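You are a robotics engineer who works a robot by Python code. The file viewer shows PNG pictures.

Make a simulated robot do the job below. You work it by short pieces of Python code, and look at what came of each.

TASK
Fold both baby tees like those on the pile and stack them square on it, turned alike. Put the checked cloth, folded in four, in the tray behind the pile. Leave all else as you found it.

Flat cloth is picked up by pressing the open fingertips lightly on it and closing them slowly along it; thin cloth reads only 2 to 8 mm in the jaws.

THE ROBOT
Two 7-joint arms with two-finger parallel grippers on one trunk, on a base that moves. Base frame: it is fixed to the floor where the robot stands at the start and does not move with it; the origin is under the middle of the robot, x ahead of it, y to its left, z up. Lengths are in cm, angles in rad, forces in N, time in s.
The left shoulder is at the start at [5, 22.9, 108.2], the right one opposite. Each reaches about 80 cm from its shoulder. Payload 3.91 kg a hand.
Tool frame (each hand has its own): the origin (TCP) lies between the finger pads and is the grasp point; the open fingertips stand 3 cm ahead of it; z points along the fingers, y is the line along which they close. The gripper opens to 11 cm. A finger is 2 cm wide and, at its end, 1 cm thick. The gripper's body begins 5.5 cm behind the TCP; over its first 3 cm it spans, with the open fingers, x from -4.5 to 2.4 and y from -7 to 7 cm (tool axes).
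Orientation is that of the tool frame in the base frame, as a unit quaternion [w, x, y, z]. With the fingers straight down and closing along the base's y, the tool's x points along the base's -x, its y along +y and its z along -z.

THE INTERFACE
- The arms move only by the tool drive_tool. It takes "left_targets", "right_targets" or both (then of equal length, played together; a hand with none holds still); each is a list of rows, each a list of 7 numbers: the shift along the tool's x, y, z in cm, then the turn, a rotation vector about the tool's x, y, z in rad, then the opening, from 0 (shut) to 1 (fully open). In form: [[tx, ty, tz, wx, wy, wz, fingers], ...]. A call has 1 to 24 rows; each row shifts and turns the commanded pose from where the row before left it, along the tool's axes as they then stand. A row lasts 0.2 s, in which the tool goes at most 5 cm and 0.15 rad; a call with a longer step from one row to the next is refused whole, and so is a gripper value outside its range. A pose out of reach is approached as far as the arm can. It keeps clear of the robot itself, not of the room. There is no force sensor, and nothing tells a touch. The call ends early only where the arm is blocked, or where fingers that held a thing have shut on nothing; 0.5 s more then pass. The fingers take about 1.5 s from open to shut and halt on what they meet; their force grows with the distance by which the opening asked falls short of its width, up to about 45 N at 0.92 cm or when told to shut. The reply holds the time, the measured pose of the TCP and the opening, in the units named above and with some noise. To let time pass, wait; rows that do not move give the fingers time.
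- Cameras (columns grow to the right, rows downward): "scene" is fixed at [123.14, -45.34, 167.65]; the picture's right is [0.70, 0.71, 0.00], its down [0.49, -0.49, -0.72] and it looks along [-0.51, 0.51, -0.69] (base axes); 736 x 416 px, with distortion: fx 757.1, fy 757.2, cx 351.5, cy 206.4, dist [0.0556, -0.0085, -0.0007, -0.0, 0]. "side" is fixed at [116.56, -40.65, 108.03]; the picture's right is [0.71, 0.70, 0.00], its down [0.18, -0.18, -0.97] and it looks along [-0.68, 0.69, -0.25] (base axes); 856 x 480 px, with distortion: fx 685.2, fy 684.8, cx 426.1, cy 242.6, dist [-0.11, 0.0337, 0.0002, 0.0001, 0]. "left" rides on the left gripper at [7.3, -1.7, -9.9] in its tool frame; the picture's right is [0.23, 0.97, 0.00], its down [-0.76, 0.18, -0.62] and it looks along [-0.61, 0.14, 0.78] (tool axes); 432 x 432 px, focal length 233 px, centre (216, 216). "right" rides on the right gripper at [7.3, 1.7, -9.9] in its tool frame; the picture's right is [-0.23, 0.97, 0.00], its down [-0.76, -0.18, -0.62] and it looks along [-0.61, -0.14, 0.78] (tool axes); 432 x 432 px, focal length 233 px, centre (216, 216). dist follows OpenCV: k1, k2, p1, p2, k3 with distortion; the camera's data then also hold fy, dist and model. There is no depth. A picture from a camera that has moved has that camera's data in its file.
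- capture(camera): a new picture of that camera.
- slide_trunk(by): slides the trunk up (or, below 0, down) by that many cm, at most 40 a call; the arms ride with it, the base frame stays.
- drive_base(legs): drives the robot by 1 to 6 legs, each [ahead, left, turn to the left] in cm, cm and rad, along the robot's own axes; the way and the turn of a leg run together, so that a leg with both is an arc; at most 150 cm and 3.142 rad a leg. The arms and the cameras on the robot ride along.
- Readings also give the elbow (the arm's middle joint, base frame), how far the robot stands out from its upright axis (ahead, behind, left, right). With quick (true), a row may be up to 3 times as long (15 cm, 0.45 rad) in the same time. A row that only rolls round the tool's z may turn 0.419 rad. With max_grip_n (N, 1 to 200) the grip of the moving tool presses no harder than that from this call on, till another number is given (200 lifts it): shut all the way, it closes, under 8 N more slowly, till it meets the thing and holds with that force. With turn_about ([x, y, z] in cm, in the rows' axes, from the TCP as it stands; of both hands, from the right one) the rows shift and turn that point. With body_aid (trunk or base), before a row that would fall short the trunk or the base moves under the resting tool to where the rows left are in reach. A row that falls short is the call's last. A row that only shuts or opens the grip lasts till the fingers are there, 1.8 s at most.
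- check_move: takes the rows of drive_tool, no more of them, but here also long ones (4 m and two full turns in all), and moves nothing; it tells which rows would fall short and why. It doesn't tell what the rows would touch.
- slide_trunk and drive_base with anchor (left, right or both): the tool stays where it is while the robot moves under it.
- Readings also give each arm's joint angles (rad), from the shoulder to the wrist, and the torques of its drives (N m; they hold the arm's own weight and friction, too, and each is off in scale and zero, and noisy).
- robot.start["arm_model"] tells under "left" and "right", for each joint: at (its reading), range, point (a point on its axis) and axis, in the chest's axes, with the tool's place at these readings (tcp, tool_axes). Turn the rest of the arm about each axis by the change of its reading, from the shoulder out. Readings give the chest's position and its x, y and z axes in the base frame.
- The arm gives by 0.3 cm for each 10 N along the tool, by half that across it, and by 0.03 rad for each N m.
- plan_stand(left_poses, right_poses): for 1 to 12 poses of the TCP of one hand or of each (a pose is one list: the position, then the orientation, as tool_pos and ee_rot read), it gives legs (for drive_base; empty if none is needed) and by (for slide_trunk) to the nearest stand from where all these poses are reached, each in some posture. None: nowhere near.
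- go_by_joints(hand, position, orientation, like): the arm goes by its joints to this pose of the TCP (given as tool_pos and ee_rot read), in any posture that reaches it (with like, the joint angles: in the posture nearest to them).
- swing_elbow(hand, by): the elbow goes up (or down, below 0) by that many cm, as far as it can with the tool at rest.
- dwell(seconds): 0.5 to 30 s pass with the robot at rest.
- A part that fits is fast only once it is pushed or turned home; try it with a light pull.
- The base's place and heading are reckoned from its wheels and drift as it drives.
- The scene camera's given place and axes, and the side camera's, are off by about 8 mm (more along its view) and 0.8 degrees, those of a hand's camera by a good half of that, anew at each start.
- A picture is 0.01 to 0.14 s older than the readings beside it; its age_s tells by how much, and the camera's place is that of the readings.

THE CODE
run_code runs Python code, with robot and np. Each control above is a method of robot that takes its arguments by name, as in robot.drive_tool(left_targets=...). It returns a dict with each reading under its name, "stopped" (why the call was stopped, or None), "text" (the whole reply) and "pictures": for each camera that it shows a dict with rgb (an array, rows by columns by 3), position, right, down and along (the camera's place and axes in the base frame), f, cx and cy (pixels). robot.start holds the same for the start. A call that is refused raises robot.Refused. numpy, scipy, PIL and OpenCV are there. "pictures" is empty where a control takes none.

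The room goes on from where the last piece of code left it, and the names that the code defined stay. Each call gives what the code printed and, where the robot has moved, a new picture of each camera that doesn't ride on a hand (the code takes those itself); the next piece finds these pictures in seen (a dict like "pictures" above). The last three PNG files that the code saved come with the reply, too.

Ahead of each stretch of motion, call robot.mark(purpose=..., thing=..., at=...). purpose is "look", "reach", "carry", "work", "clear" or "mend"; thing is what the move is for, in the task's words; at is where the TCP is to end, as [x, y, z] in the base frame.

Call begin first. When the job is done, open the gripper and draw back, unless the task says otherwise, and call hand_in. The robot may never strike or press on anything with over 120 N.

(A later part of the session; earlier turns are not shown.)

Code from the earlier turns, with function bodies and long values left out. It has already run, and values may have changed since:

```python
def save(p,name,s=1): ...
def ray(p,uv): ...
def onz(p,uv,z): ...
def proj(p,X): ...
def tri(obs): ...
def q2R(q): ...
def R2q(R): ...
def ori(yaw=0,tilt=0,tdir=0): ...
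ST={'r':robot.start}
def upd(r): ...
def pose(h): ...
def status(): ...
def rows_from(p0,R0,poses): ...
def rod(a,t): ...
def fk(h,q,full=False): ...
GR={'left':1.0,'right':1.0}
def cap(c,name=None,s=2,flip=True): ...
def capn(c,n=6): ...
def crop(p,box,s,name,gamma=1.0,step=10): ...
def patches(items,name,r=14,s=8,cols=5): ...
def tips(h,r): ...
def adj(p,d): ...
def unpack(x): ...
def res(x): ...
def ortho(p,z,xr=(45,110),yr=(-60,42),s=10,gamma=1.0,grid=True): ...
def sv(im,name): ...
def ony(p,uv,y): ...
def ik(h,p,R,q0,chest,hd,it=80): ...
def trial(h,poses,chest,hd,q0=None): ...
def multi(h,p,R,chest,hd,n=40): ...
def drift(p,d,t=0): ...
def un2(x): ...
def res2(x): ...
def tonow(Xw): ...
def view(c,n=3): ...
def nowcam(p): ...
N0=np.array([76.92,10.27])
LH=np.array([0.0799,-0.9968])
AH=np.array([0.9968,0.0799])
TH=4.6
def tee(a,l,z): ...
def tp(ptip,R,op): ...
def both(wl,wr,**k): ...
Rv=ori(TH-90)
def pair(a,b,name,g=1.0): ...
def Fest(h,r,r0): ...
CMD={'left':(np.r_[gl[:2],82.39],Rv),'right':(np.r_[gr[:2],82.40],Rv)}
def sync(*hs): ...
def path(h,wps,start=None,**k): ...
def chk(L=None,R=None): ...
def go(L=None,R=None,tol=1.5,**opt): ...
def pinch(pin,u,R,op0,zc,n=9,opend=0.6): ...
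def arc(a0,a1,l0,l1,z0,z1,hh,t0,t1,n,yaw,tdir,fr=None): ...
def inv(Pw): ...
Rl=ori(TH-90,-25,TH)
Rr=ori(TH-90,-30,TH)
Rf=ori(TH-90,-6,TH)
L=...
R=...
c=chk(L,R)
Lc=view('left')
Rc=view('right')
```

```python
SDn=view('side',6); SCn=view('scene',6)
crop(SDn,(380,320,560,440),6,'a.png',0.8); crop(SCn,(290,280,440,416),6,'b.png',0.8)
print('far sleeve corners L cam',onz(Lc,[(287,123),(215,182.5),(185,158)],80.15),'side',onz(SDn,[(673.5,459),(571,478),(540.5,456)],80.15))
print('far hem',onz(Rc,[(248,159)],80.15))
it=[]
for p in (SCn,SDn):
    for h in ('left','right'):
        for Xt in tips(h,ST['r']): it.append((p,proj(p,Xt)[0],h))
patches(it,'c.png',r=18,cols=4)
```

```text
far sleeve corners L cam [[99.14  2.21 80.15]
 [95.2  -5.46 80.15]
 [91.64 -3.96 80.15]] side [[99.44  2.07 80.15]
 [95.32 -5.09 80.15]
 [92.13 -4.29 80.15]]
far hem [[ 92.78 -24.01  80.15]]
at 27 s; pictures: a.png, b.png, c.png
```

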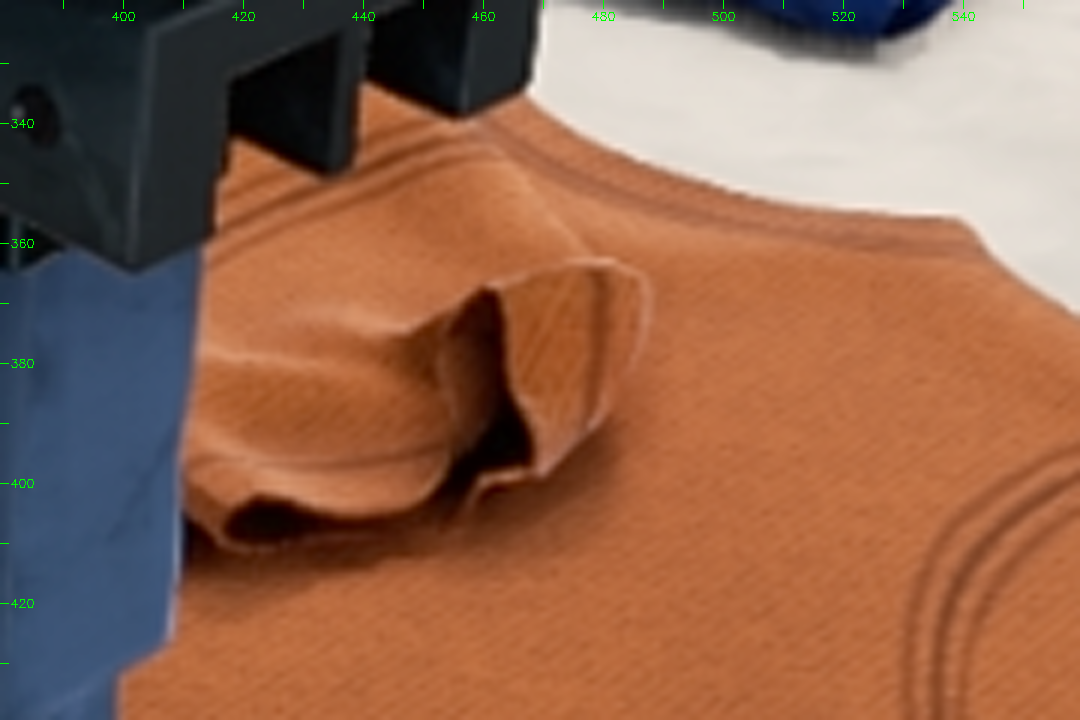

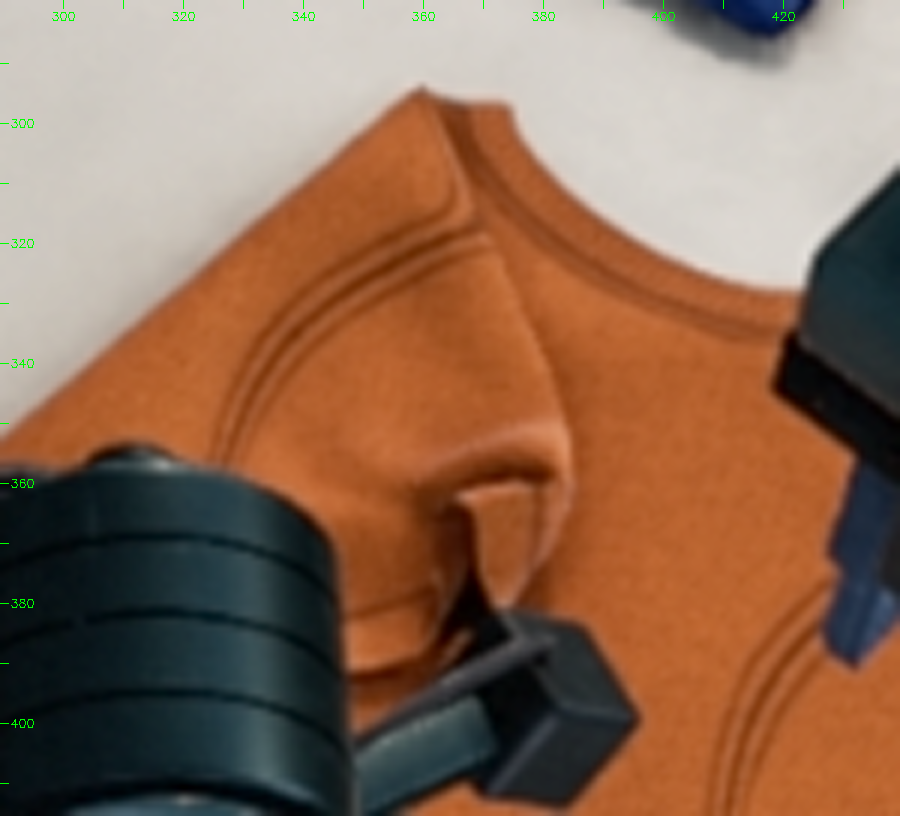

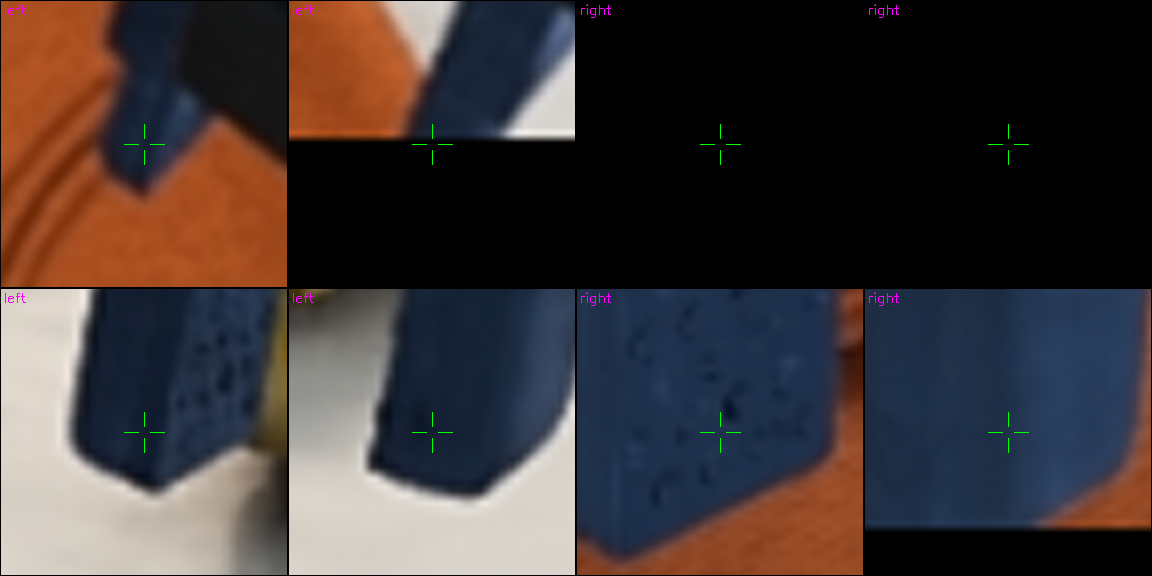

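```python
Xc,e=tri([(SDn,(461,367.5)),(SCn,(365,362)),(Lc,(52,90))]); print(Xc,e,inv(Xc))
Rs=ori(TH-90,-12,TH)
def fing(pt,R,op,side):
    """pose that puts the tip centre of one finger (side=+1: tool +y) at pt"""
    return tp(np.array(pt,float)-side*(op/2+0.5)*R.apply([0,1,0]),R,op)
ls=inv(Xc)[0,1]-0.3
wl=[fing(tee(3,ls,87.0),Rs,5,1),fing(tee(-1.5,ls,84.5),Rs,5,1),fing(tee(-1.2,ls,81.8),Rs,5,1),fing(tee(3.5,ls,81.5),Rs,5,1),fing(tee(7.5,ls,81.2),Rs,5,1),fing(tee(12,ls,83),Rs,5,1),tp(tee(18.4,12,83.0),Rf,5)]
L=path('left',wl[:3],v=4,rnd=2); L+=path('left',wl[3:],start=L[-1][:2],g0=5/11,v=2.2,rnd=1.5)
R=path('right',[tp(tee(12.3,32.3,83.0),Rf,4)],v=2)
c=chk(L,R); print(len(L),c)
robot.mark(purpose='work',thing='orange baby tee, smooth the near sleeve',at=list(L[-1][0]))
if 'every row' in c: go(L,R)
status()
Lc=view('left'); Rc=view('right'); pair(Lc,Rc,'a.png',0.85)
crop(view('side'),(380,320,560,440),5,'b.png',0.8)
```

```text
[80.95 -0.99 82.53] [0.21, 0.17, 0.05] [[ 3.11 11.55]]
20 every row is in reach
left [96.56 -0.21 86.02] z [-0.1  -0.01 -0.99] y [ 0.99  0.08 -0.1 ] open 5.04 elbow [73.6, 16.49, 108.2] q [1.585, -0.007, -1.766, 0.724, 1.799, -1.529, -0.848]
right [ 92.02 -20.92  85.98] z [-0.1  -0.01 -0.99] y [ 0.99  0.08 -0.1 ] open 3.9 elbow [73.8, -42.2, 110.81] q [1.691, 0.564, -1.866, 1.408, -1.353, 1.435, -0.778]
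t 31.3 base [39.4, -6.62, 0.074] chest [39.15, -6.73, 108.15] out [65.0, 30.0, 30.0, 45.0] stopped None
at 31 s; pictures: scene, side, a.png, b.png
```

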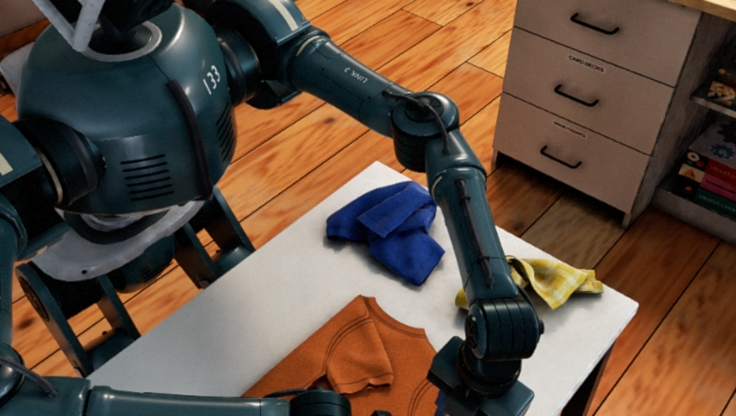

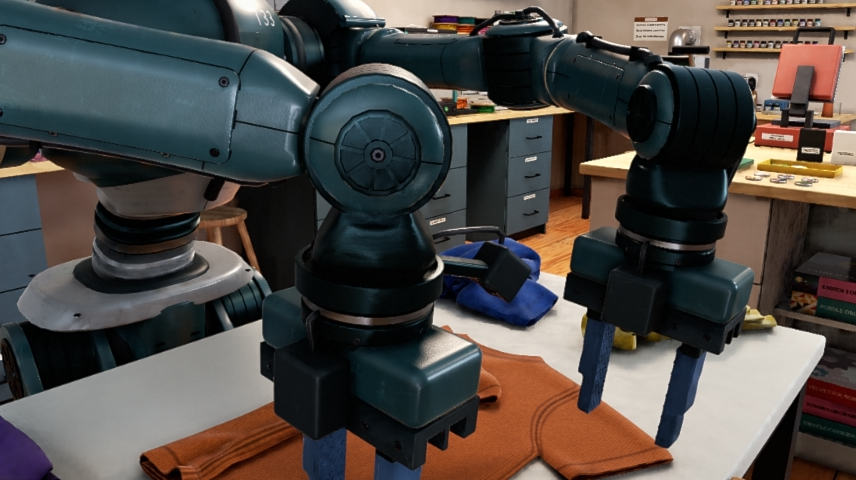

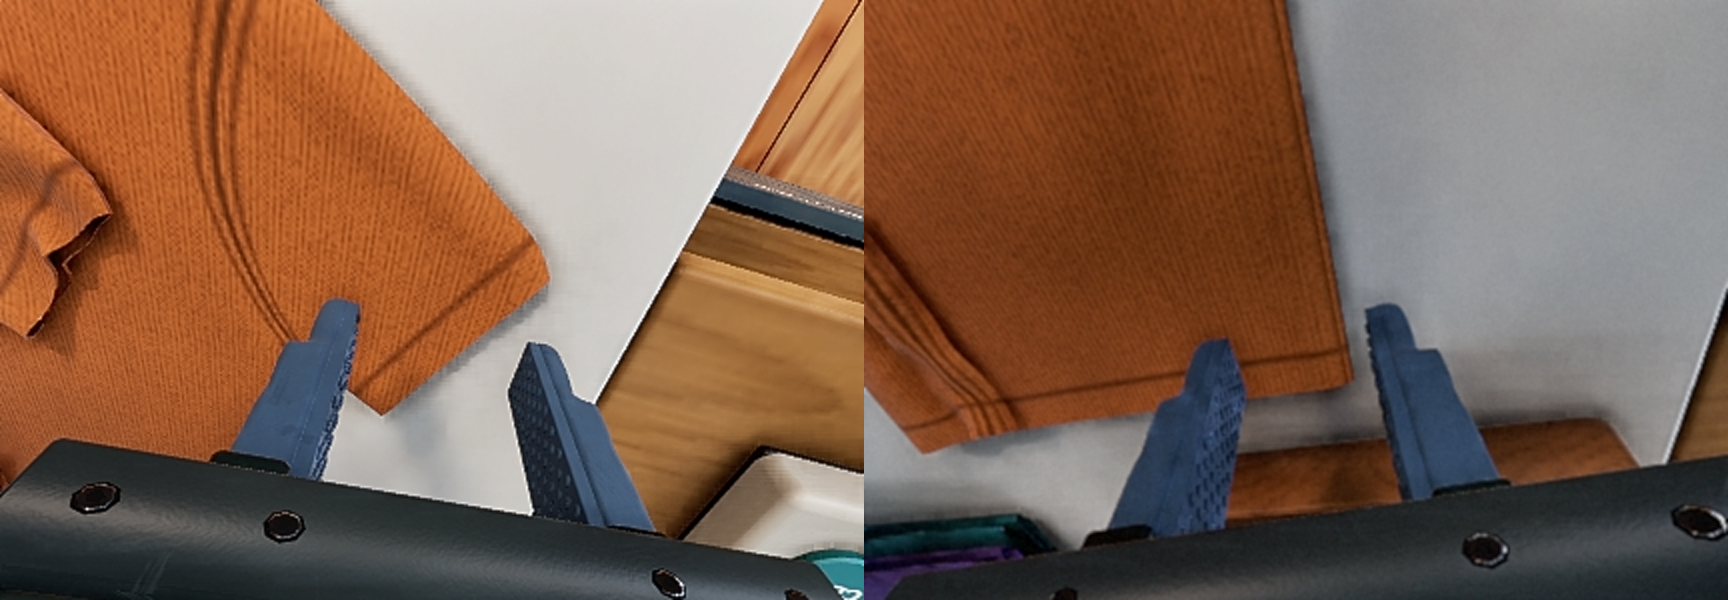

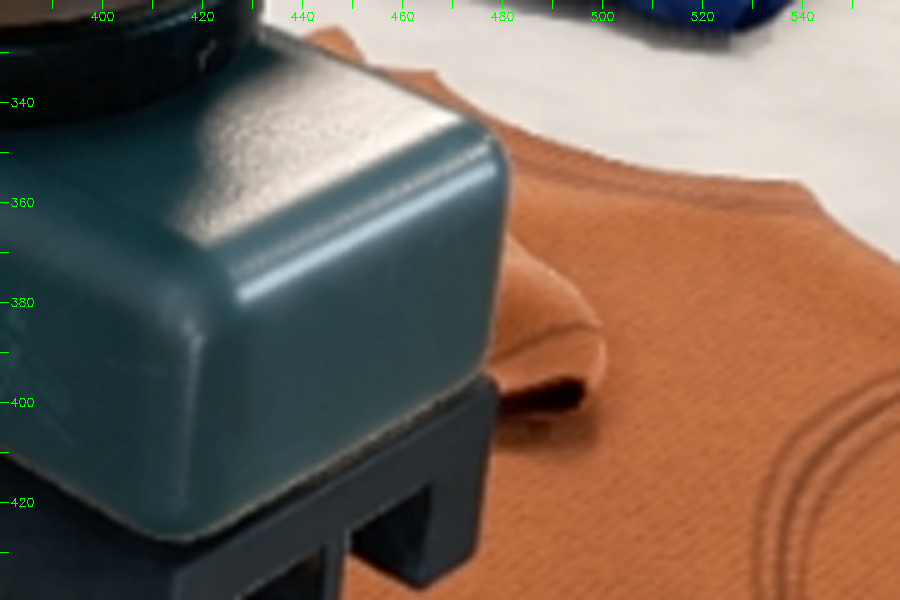

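```python
def touch(targets,want=0.25,maxit=4,v=2.0):
    """targets: {hand:(pos,R,g)} expected pose with a light press; goes on down in small steps till each hand is held up"""
    n=max(len(path(h,[t],v=v)) for h,t in targets.items())
    ps={h:path(h,[t],n=n) for h,t in targets.items()}
    go(ps.get('left'),ps.get('right')); dz={h:0 for h in targets}
    for k in range(maxit):
        e={h:pose(h)[0][2]-CMD[h][0][2] for h in targets}; print('held up by',{h:round(x,2) for h,x in e.items()})
        todo=[h for h in e if e[h]<0.12]
        if not todo: break
        ps={h:[(CMD[h][0]-[0,0,0.25],CMD[h][1],GR[h])] for h in todo}
        for h in todo: dz[h]-=0.25
        go(ps.get('left'),ps.get('right'))
    return {h:dz[h]+(pose(h)[0][2]-CMD[h][0][2])-want for h in targets}
def pstart(pin,u,R,op0,zc):
    y=R.apply([0,1,0]); y=y*np.sign(y[:2]@u); return tp(np.r_[pin[:2],zc]+y*op0/2,R,op0)
pl=tee(16.9,11.8,0); pr=tee(10.2,32.3,0)
robot.mark(purpose='work',thing='orange baby tee, pinch the far side',at=list(np.r_[pl[:2],83]))
dz=touch({'left':pstart(pl,AH,Rf,4.4,79.85),'right':pstart(pr,AH,Rf,4.0,79.9)}); print(dz)
go(pinch(pl,AH,Rf,4.4,79.85+dz['left']),pinch(pr,AH,Rf,4.0,79.9+dz['right'])); status()
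Lc=view('left'); Rc=view('right'); pair(Lc,Rc,'a.png',0.85)
```

```text
held up by {'left': np.float64(0.62), 'right': np.float64(0.54)}
{'left': np.float64(0.3663969330840189), 'right': np.float64(0.28549124043047414)}
left [95.31 -0.1  83.24] z [-0.1  -0.01 -0.99] y [ 0.99  0.08 -0.1 ] open 0.27 elbow [73.61, 17.8, 107.31] q [1.557, 0.035, -1.808, 0.829, 1.794, -1.461, -0.791]
right [ 90.24 -21.05  83.17] z [-0.1  -0.01 -1.  ] y [ 0.99  0.07 -0.1 ] open 0.33 elbow [73.4, -43.21, 109.7] q [1.649, 0.599, -1.885, 1.492, -1.405, 1.372, -0.723]
t 35.3 base [39.4, -6.62, 0.074] chest [39.16, -6.74, 108.21] out [64.0, 30.0, 30.0, 46.0] stopped None
at 35 s; pictures: scene, side, a.png
```

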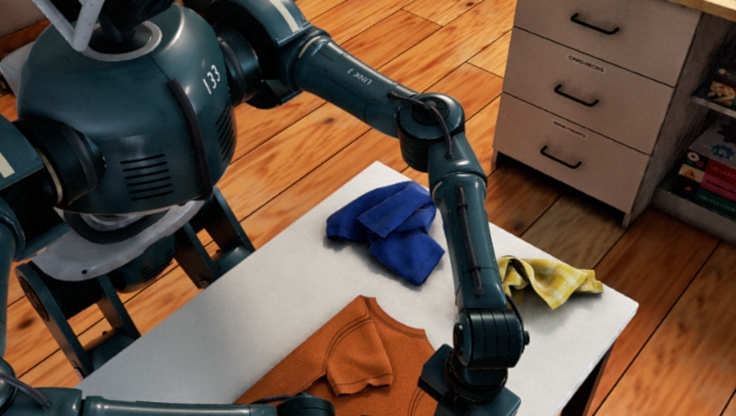

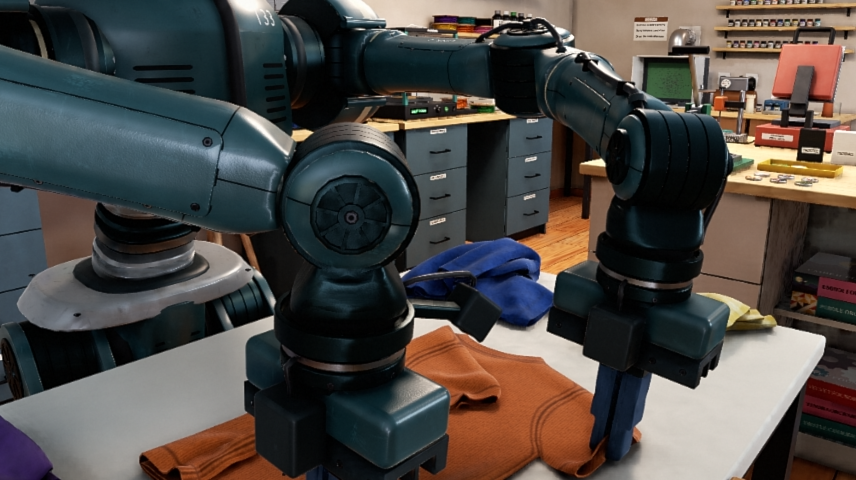

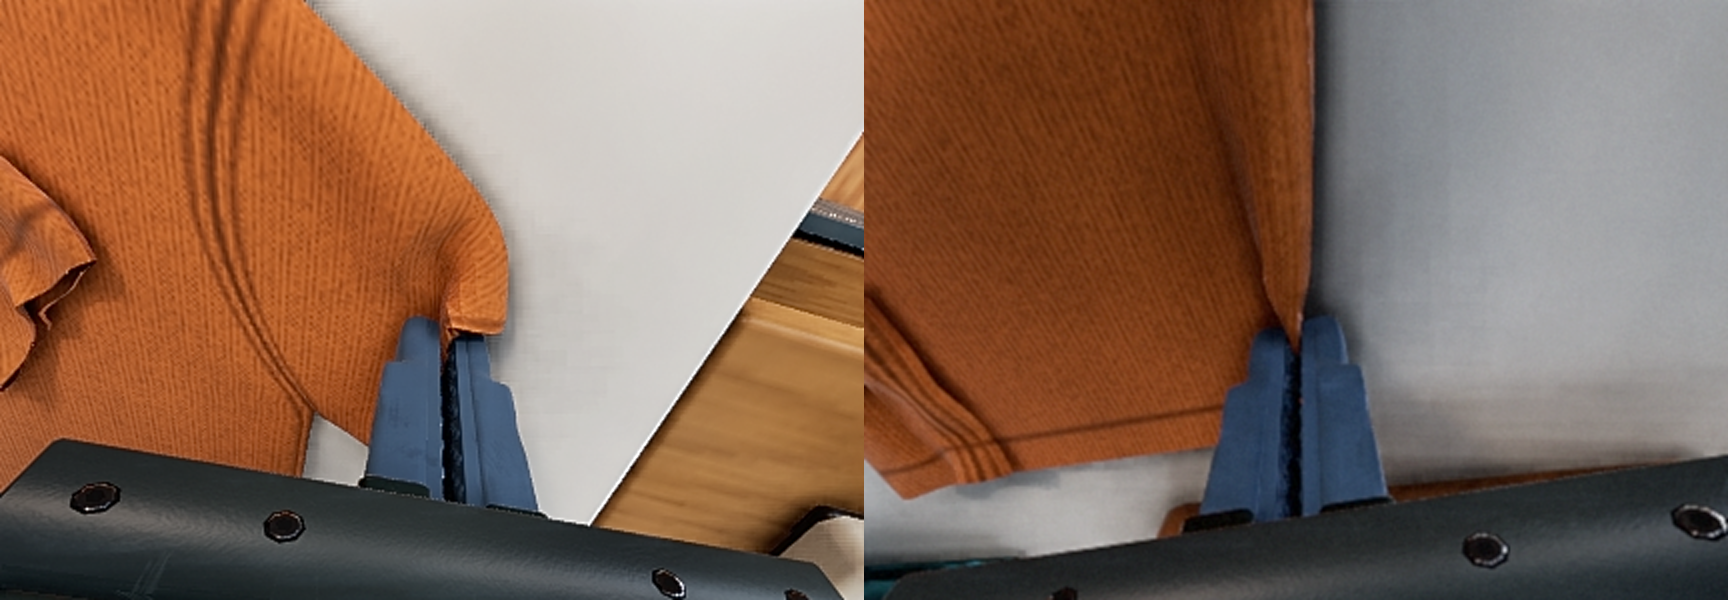

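```python
L=arc(17.1,-2.0,11.8,11.8,80.25,82.5,7.6,-6,35,14,TH-90,TH); R=arc(10.4,3.4,32.3,32.3,80.2,81.7,2.7,-6,35,14,TH-90,TH)
c=chk(L,R); print(c)
robot.mark(purpose='work',thing='orange baby tee, fold the far side in',at=list(L[-1][0]))
if 'every row' in c: go(L,R)
status()
Lc=view('left'); Rc=view('right'); pair(Lc,Rc,'a.png',0.85)
sv(np.hstack([ortho(Lc,80.5,xr=(66,96),yr=(-16,14),s=16),ortho(Rc,80.3,xr=(66,96),yr=(-36,-6),s=16),ortho(view('side'),80.2,xr=(66,96),yr=(-28,14),s=16)]),'b.png')
```

```text
every row is in reach
left [74.19 -1.79 84.97] z [ 0.57  0.04 -0.82] y [0.82 0.06 0.57] open 0.27 elbow [72.31, 22.12, 115.0] q [1.824, 0.173, -2.061, 2.276, 0.942, -1.421, 0.679]
right [ 81.24 -21.77  84.18] z [ 0.57  0.05 -0.82] y [0.82 0.06 0.57] open 0.3 elbow [67.91, -50.9, 109.62] q [1.686, 0.901, -2.047, 2.363, -2.445, 1.255, 0.11]
t 39.2 base [39.4, -6.62, 0.074] chest [39.18, -6.75, 108.17] out [44.0, 30.0, 34.0, 53.0] stopped None
at 39 s; pictures: scene, side, a.png, b.png
```

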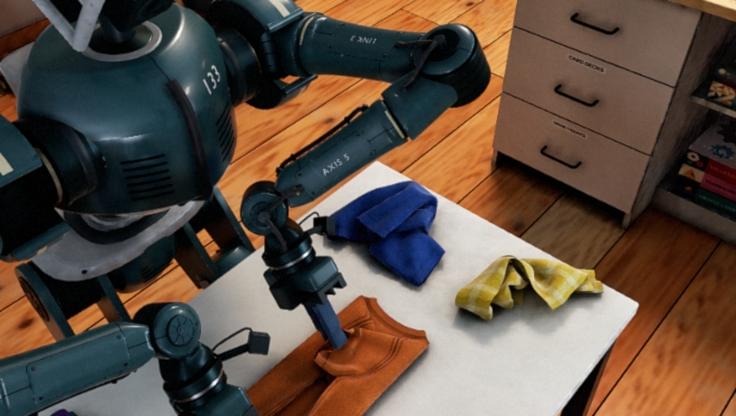

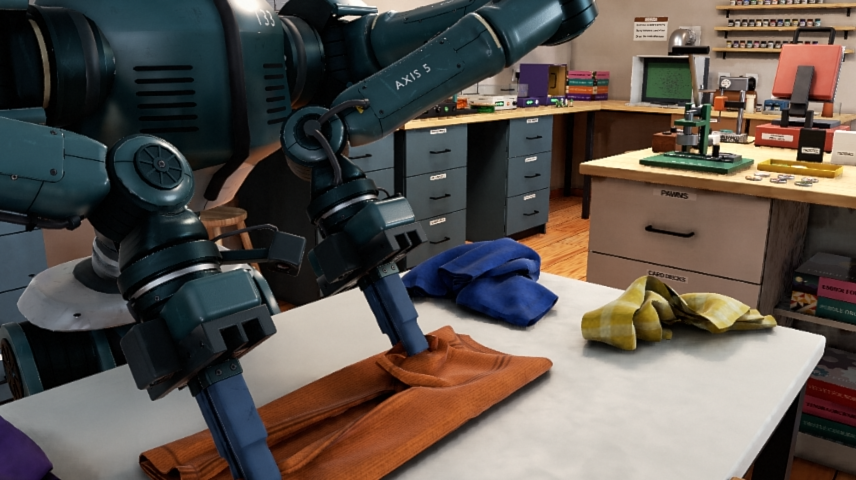

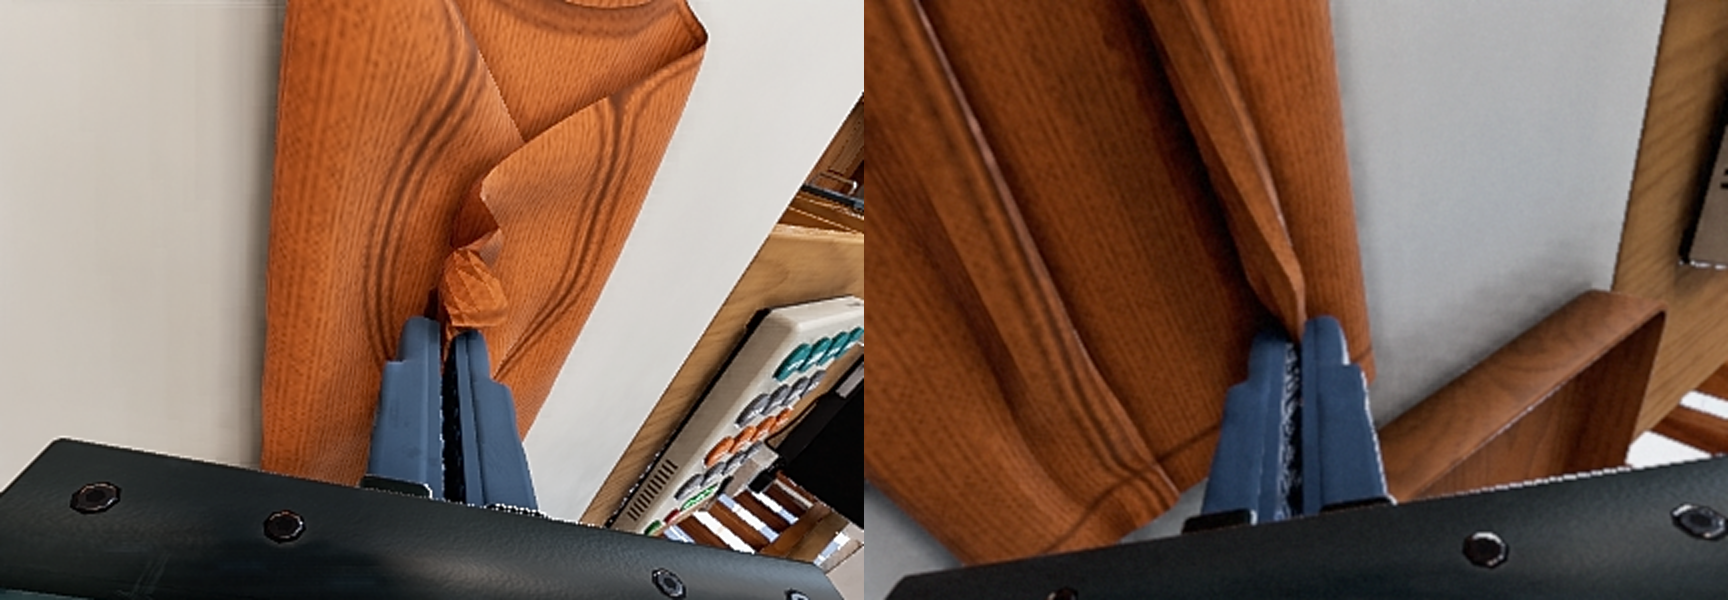

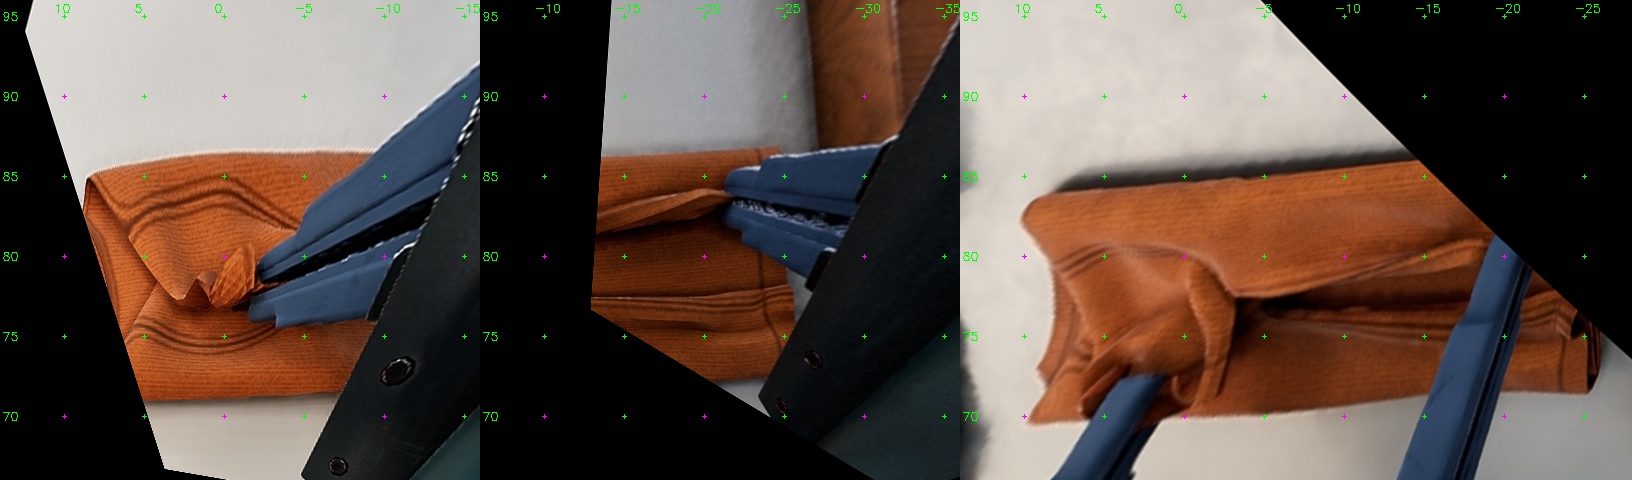

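```python
ch=ST['r']['chest position']; hd=ST['r']['robot x, y, heading'][2]
def ik2(h,p,R,q0,chest,hd):
    q0=np.array(q0,float); q0[3]=max(q0[3],0.6); return ik(h,p,R,q0,np.array(chest,float),hd)
def trial(h,poses,chest=None,hd=None,q0=None):
    q=ST['r'][h+'_joint angles'] if q0 is None else q0
    chest=ST['r']['chest position'] if chest is None else chest; hd=ST['r']['robot x, y, heading'][2] if hd is None else hd
    for ps in poses:
        q2,e,m,el=ik2(h,ps[0],ps[1],q,chest,hd)
        if e<3: q=q2
        print(h,np.array(ps[0],float).round(1),'err %.1f margin %.2f'%(e,m),q2,'elb',el.round(0))
YH=TH-180; TD=TH+90
trial('right',[tp(tee(0,34,85),ori(YH,6,TD),4),tp(tee(0,32,80),ori(YH,20,TD),4),tp(tee(0,18,92),ori(YH,0,TD),4),tp(tee(0,3,83),ori(YH,-20,TD),4),tp(tee(0,3,83),ori(YH,-35,TD),4),tp(tee(0,-2,84),ori(YH,-10,TD),4)])
L=[tp(tee(a,l,z),ori(TH-90,t,TH),o) for a,l,z,t,o in [(-2.1,11.8,82.7,32,1.5),(-2.1,11.7,83.1,27,3.2),(-1.8,11.2,83.3,19,5),(-1.5,10.6,83.0,11,6),(-3,10.4,82.7,3,6),(-5.5,10.4,82.5,0,6),(-8,10.4,82.2,0,6),(-10,10.2,82.4,0,6)]]
R=[tp(tee(a,32.3,z),ori(TH-90,t,TH),o) for a,z,t,o in [(3.2,81.8,30,1.3),(2.9,81.9,22,2.6),(2.2,81.9,14,3.2),(1.3,81.9,6,3.2),(0.4,81.9,-2,3.2),(-0.5,82.1,-8,3.2),(-1,83.5,-8,3.2),(-1,85.5,-4,3.4)]]
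L+=path('left',[tp(tee(-11.5,8,87),Rv,6),tp(tee(-4,-17,101),Rv,6)],start=L[-1][:2],g0=6/11,n=13,ease=False)
R+=path('right',[tp(tee(-0.3,34,86),ori(YH,5,TD),4.2)],start=R[-1][:2],g0=R[-1][2],n=13)
c=chk(L,R); print(c)
robot.mark(purpose='clear',thing='orange baby tee, far side',at=list(L[-1][0]))
if 'every row' in c: go(L,R)
status()
Lc=view('left'); Rc=view('right'); pair(Lc,Rc,'a.png',0.85)
sv(np.hstack([ortho(Lc,80.5,xr=(64,94),yr=(-22,14),s=16),ortho(Rc,80.3,xr=(64,94),yr=(-36,-6),s=16),ortho(view('scene'),80.5,xr=(64,94),yr=(-28,14),s=16)]),'b.png')
```

```text
right [ 79.7 -23.9  88. ] err 0.0 margin 0.43 [ 1.58  0.99 -1.62  2.09 -1.54  1.44  1.08] elb [ 66. -53. 108.]
right [ 79.6 -22.7  82.8] err 0.0 margin 0.46 [ 1.26  1.07 -1.46  2.05 -1.57  1.21  0.93] elb [ 64. -54. 103.]
right [78.4 -7.7 95. ] err 0.0 margin 0.56 [ 1.89  0.4  -1.74  1.87 -1.3   1.45  1.42] elb [ 74. -37. 117.]
right [77.1  8.3 85.8] err 0.0 margin 0.04 [ 1.66 -0.36 -1.84  1.12 -1.41  1.69  1.44] elb [ 73. -14. 110.]
right [77.   9.  85.5] err 11.6 margin 0.00 [ 1.5  -0.4  -1.78  0.81 -1.63  2.    1.34] elb [ 72. -13. 106.]
right [76.7 12.8 87. ] err 0.0 margin 0.01 [ 1.64 -0.4  -1.75  1.06 -1.43  1.6   1.43] elb [ 73. -13. 110.]
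every row is in reach
left [ 71.52  26.97 104.04] z [ 0. -0. -1.] y [1.   0.08 0.  ] open 6.03 elbow [50.0, 46.01, 114.31] q [2.171, 1.264, -1.726, 2.084, 1.941, -1.843, -0.7]
right [ 79.39 -23.89  88.99] z [-0.01  0.09 -1.  ] y [ 0.08 -0.99 -0.09] open 4.11 elbow [66.3, -51.7, 114.28] q [1.925, 0.937, -1.998, 2.094, -1.414, 1.274, 1.079]
t 43.8 base [39.4, -6.62, 0.074] chest [39.17, -6.74, 108.18] out [49.0, 30.0, 58.0, 54.0] stopped None
at 44 s; pictures: scene, side, a.png, b.png
```

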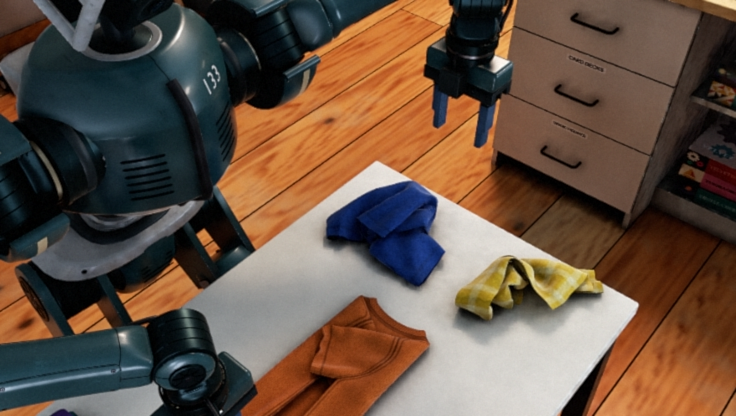

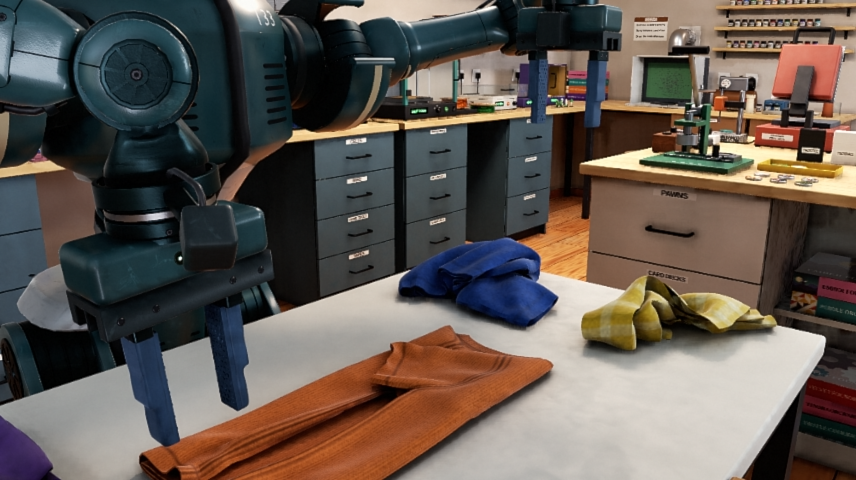

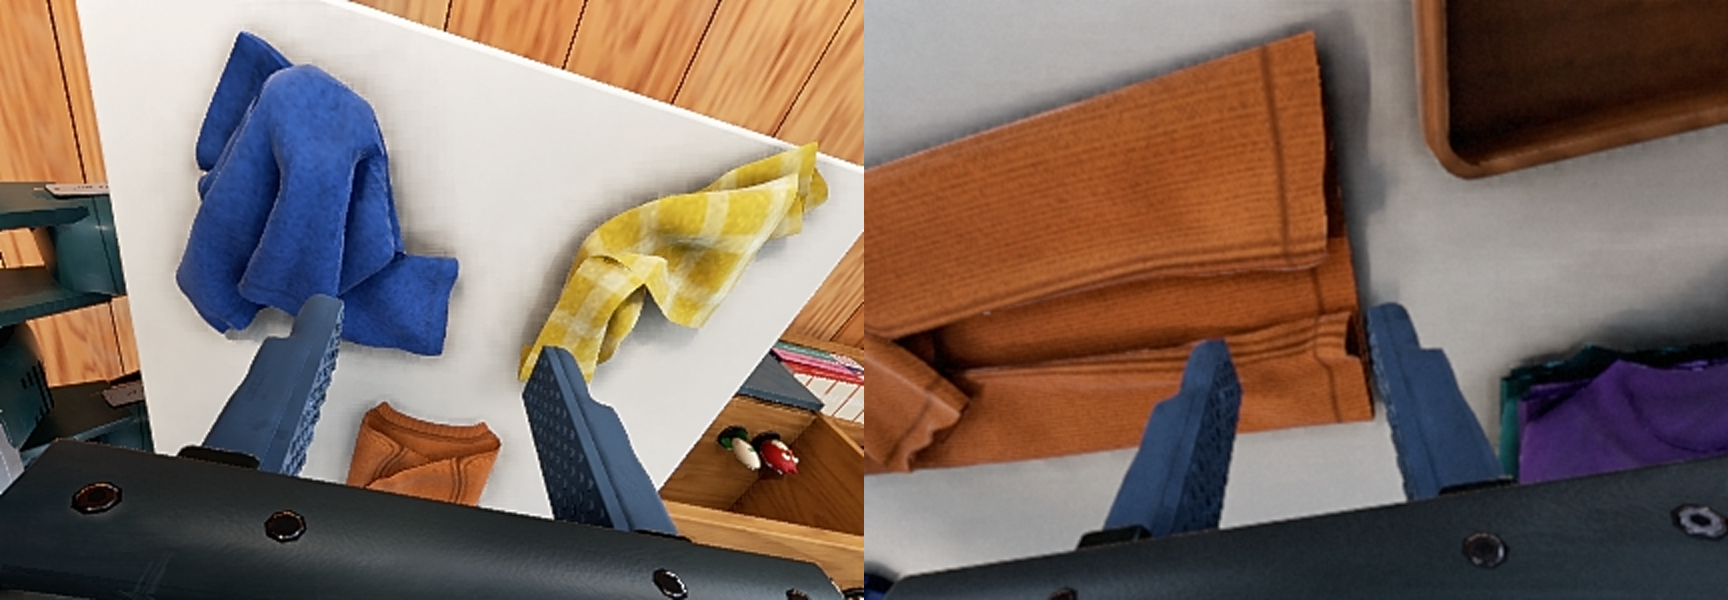

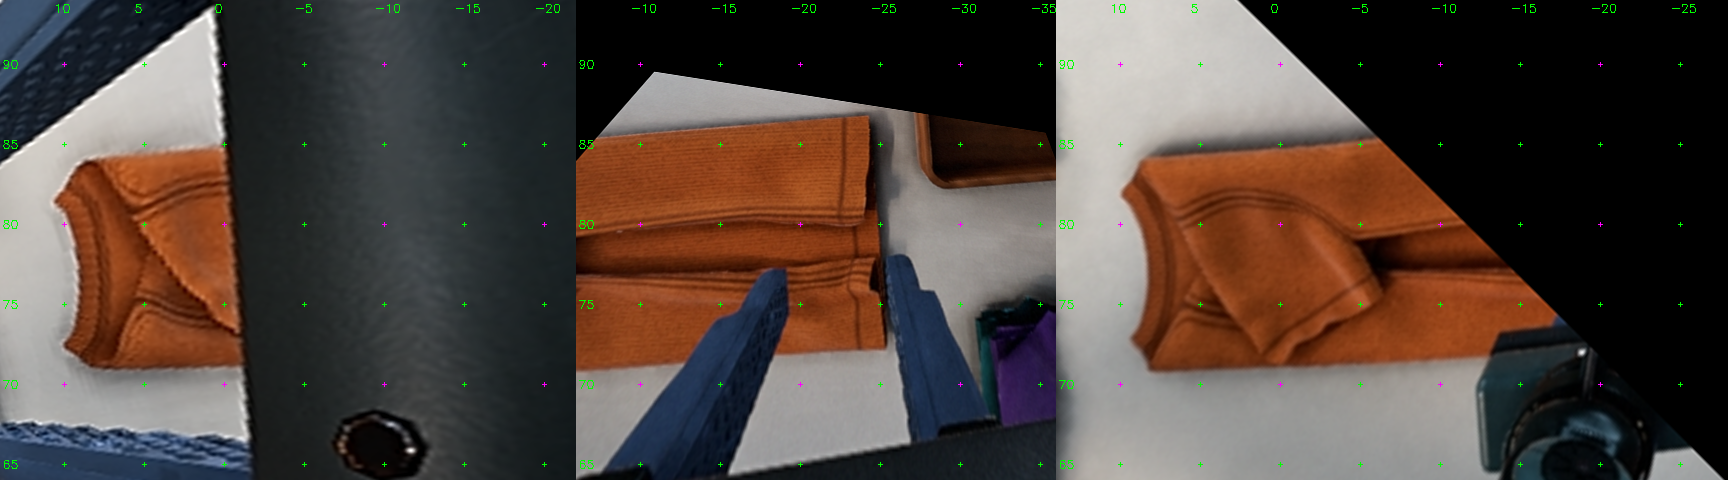

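```python
PB1=view('left',6)
def scoop(pin,u,yaw,op0,zc,dh,n=9,opend=0.6,tmax=18):
    """finger at pin stays put at height zc; the other (towards u) runs dh lower. returns start pose and rows"""
    td=np.degrees(np.arctan2(-u[1],-u[0])); ops=np.linspace(op0,opend,n+1); base=np.r_[pin[:2],zc]
    def ps(op,g):
        R=ori(yaw,min(tmax,np.degrees(np.arcsin(min(0.99,dh/(op+1))))),td); y=R.apply([0,1,0]); y=y*np.sign(y[:2]@u)
        return (tp(base+y*op/2,R,0)[0],R,g/11)
    out=[ps(ops[min(i+1,n)],ops[i]) for i in range(n+1)]; out.append((out[-1][0],out[-1][1],0.0))
    return ps(op0,op0),out
pr=tee(-0.3,31.5,0)
s,_=scoop(pr,LH,YH,4.4,79.95,0.4)
robot.mark(purpose='work',thing='orange baby tee, pinch the hem',at=list(s[0]))
dz=touch({'right':s}); print(dz)
Rc0=view('right')
_,R=scoop(pr,LH,YH,4.4,79.95+dz['right'],0.4)
go(R=R); status()
Rc=view('right'); pair(Rc0,Rc,'a.png',0.8)
```

```text
held up by {'right': np.float64(0.42)}
{'right': np.float64(0.17120472946058385)}
left [ 71.48  26.89 104.01] z [-0.  0. -1.] y [ 1.    0.08 -0.  ] open 6.03 elbow [50.01, 46.0, 114.4] q [2.169, 1.262, -1.728, 2.089, 1.937, -1.84, -0.695]
right [ 79.31 -22.18  83.24] z [-0.02  0.25 -0.97] y [ 0.08 -0.96 -0.25] open 0.39 elbow [66.41, -52.3, 111.0] q [1.758, 0.963, -2.028, 2.068, -1.484, 1.031, 1.023]
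t 47.9 base [39.41, -6.61, 0.074] chest [39.12, -6.72, 108.28] out [49.0, 30.0, 58.0, 54.0] stopped None
at 48 s; pictures: scene, side, a.png
```

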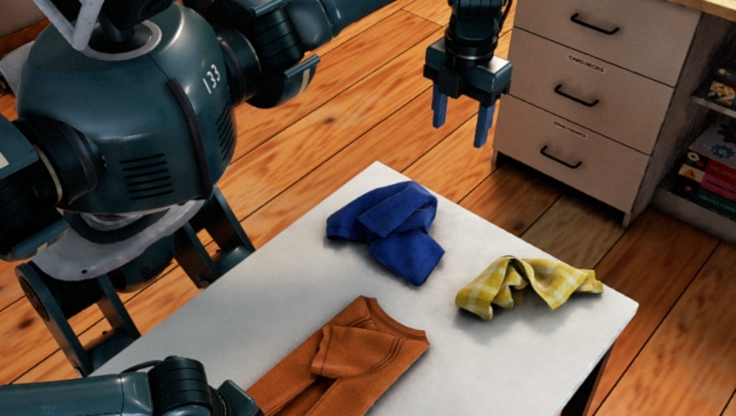

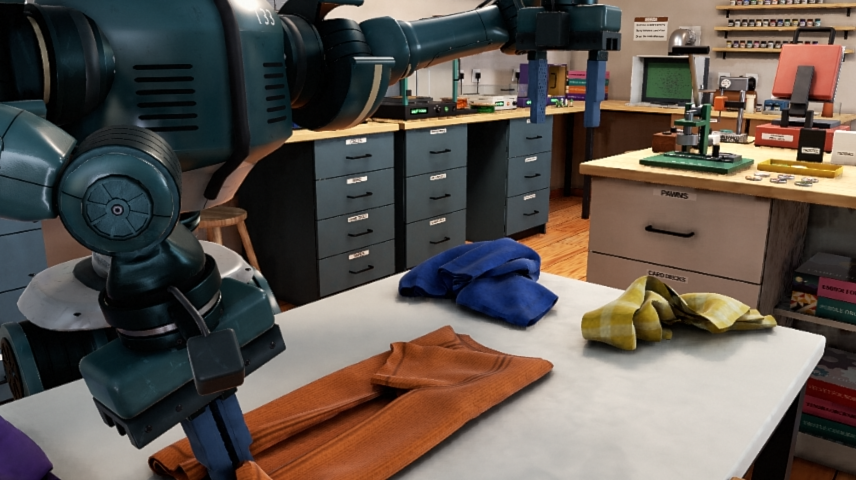

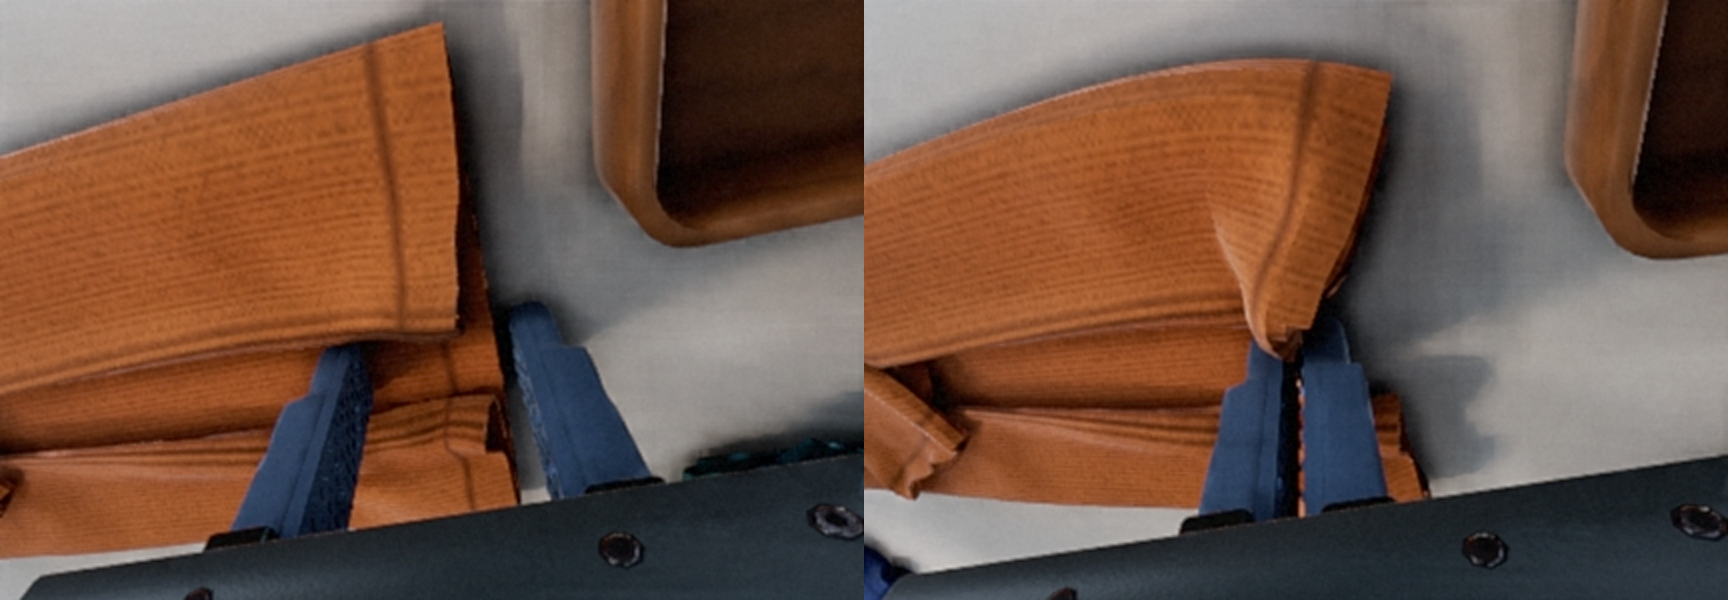

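```python
R=arc(-0.3,0.1,31.7,4.4,80.2,83.0,9.5,14.5,-20,18,YH,TD)
c=chk(R=R); print(c)
robot.mark(purpose='work',thing='orange baby tee, fold the hem up to the collar',at=list(R[-1][0]))
if 'every row' in c: go(R=R)
status()
Lc=view('left'); Rc=view('right'); pair(Lc,Rc,'a.png',0.85)
crop(view('side'),(300,280,620,460),4,'b.png',0.8,20)
```

```text
every row is in reach
left [ 71.52  26.9  103.99] z [-0.  0. -1.] y [ 1.    0.08 -0.  ] open 6.03 elbow [49.98, 46.01, 114.31] q [2.171, 1.26, -1.726, 2.086, 1.939, -1.843, -0.695]
right [77.39  6.91 85.86] z [ 0.03 -0.33 -0.94] y [ 0.07 -0.94  0.34] open 0.36 elbow [72.9, -15.01, 113.39] q [1.78, -0.349, -1.974, 1.189, -1.244, 1.559, 1.428]
t 51.8 base [39.4, -6.62, 0.074] chest [39.17, -6.74, 108.19] out [49.0, 30.0, 58.0, 30.0] stopped None
at 52 s; pictures: scene, side, a.png, b.png
```

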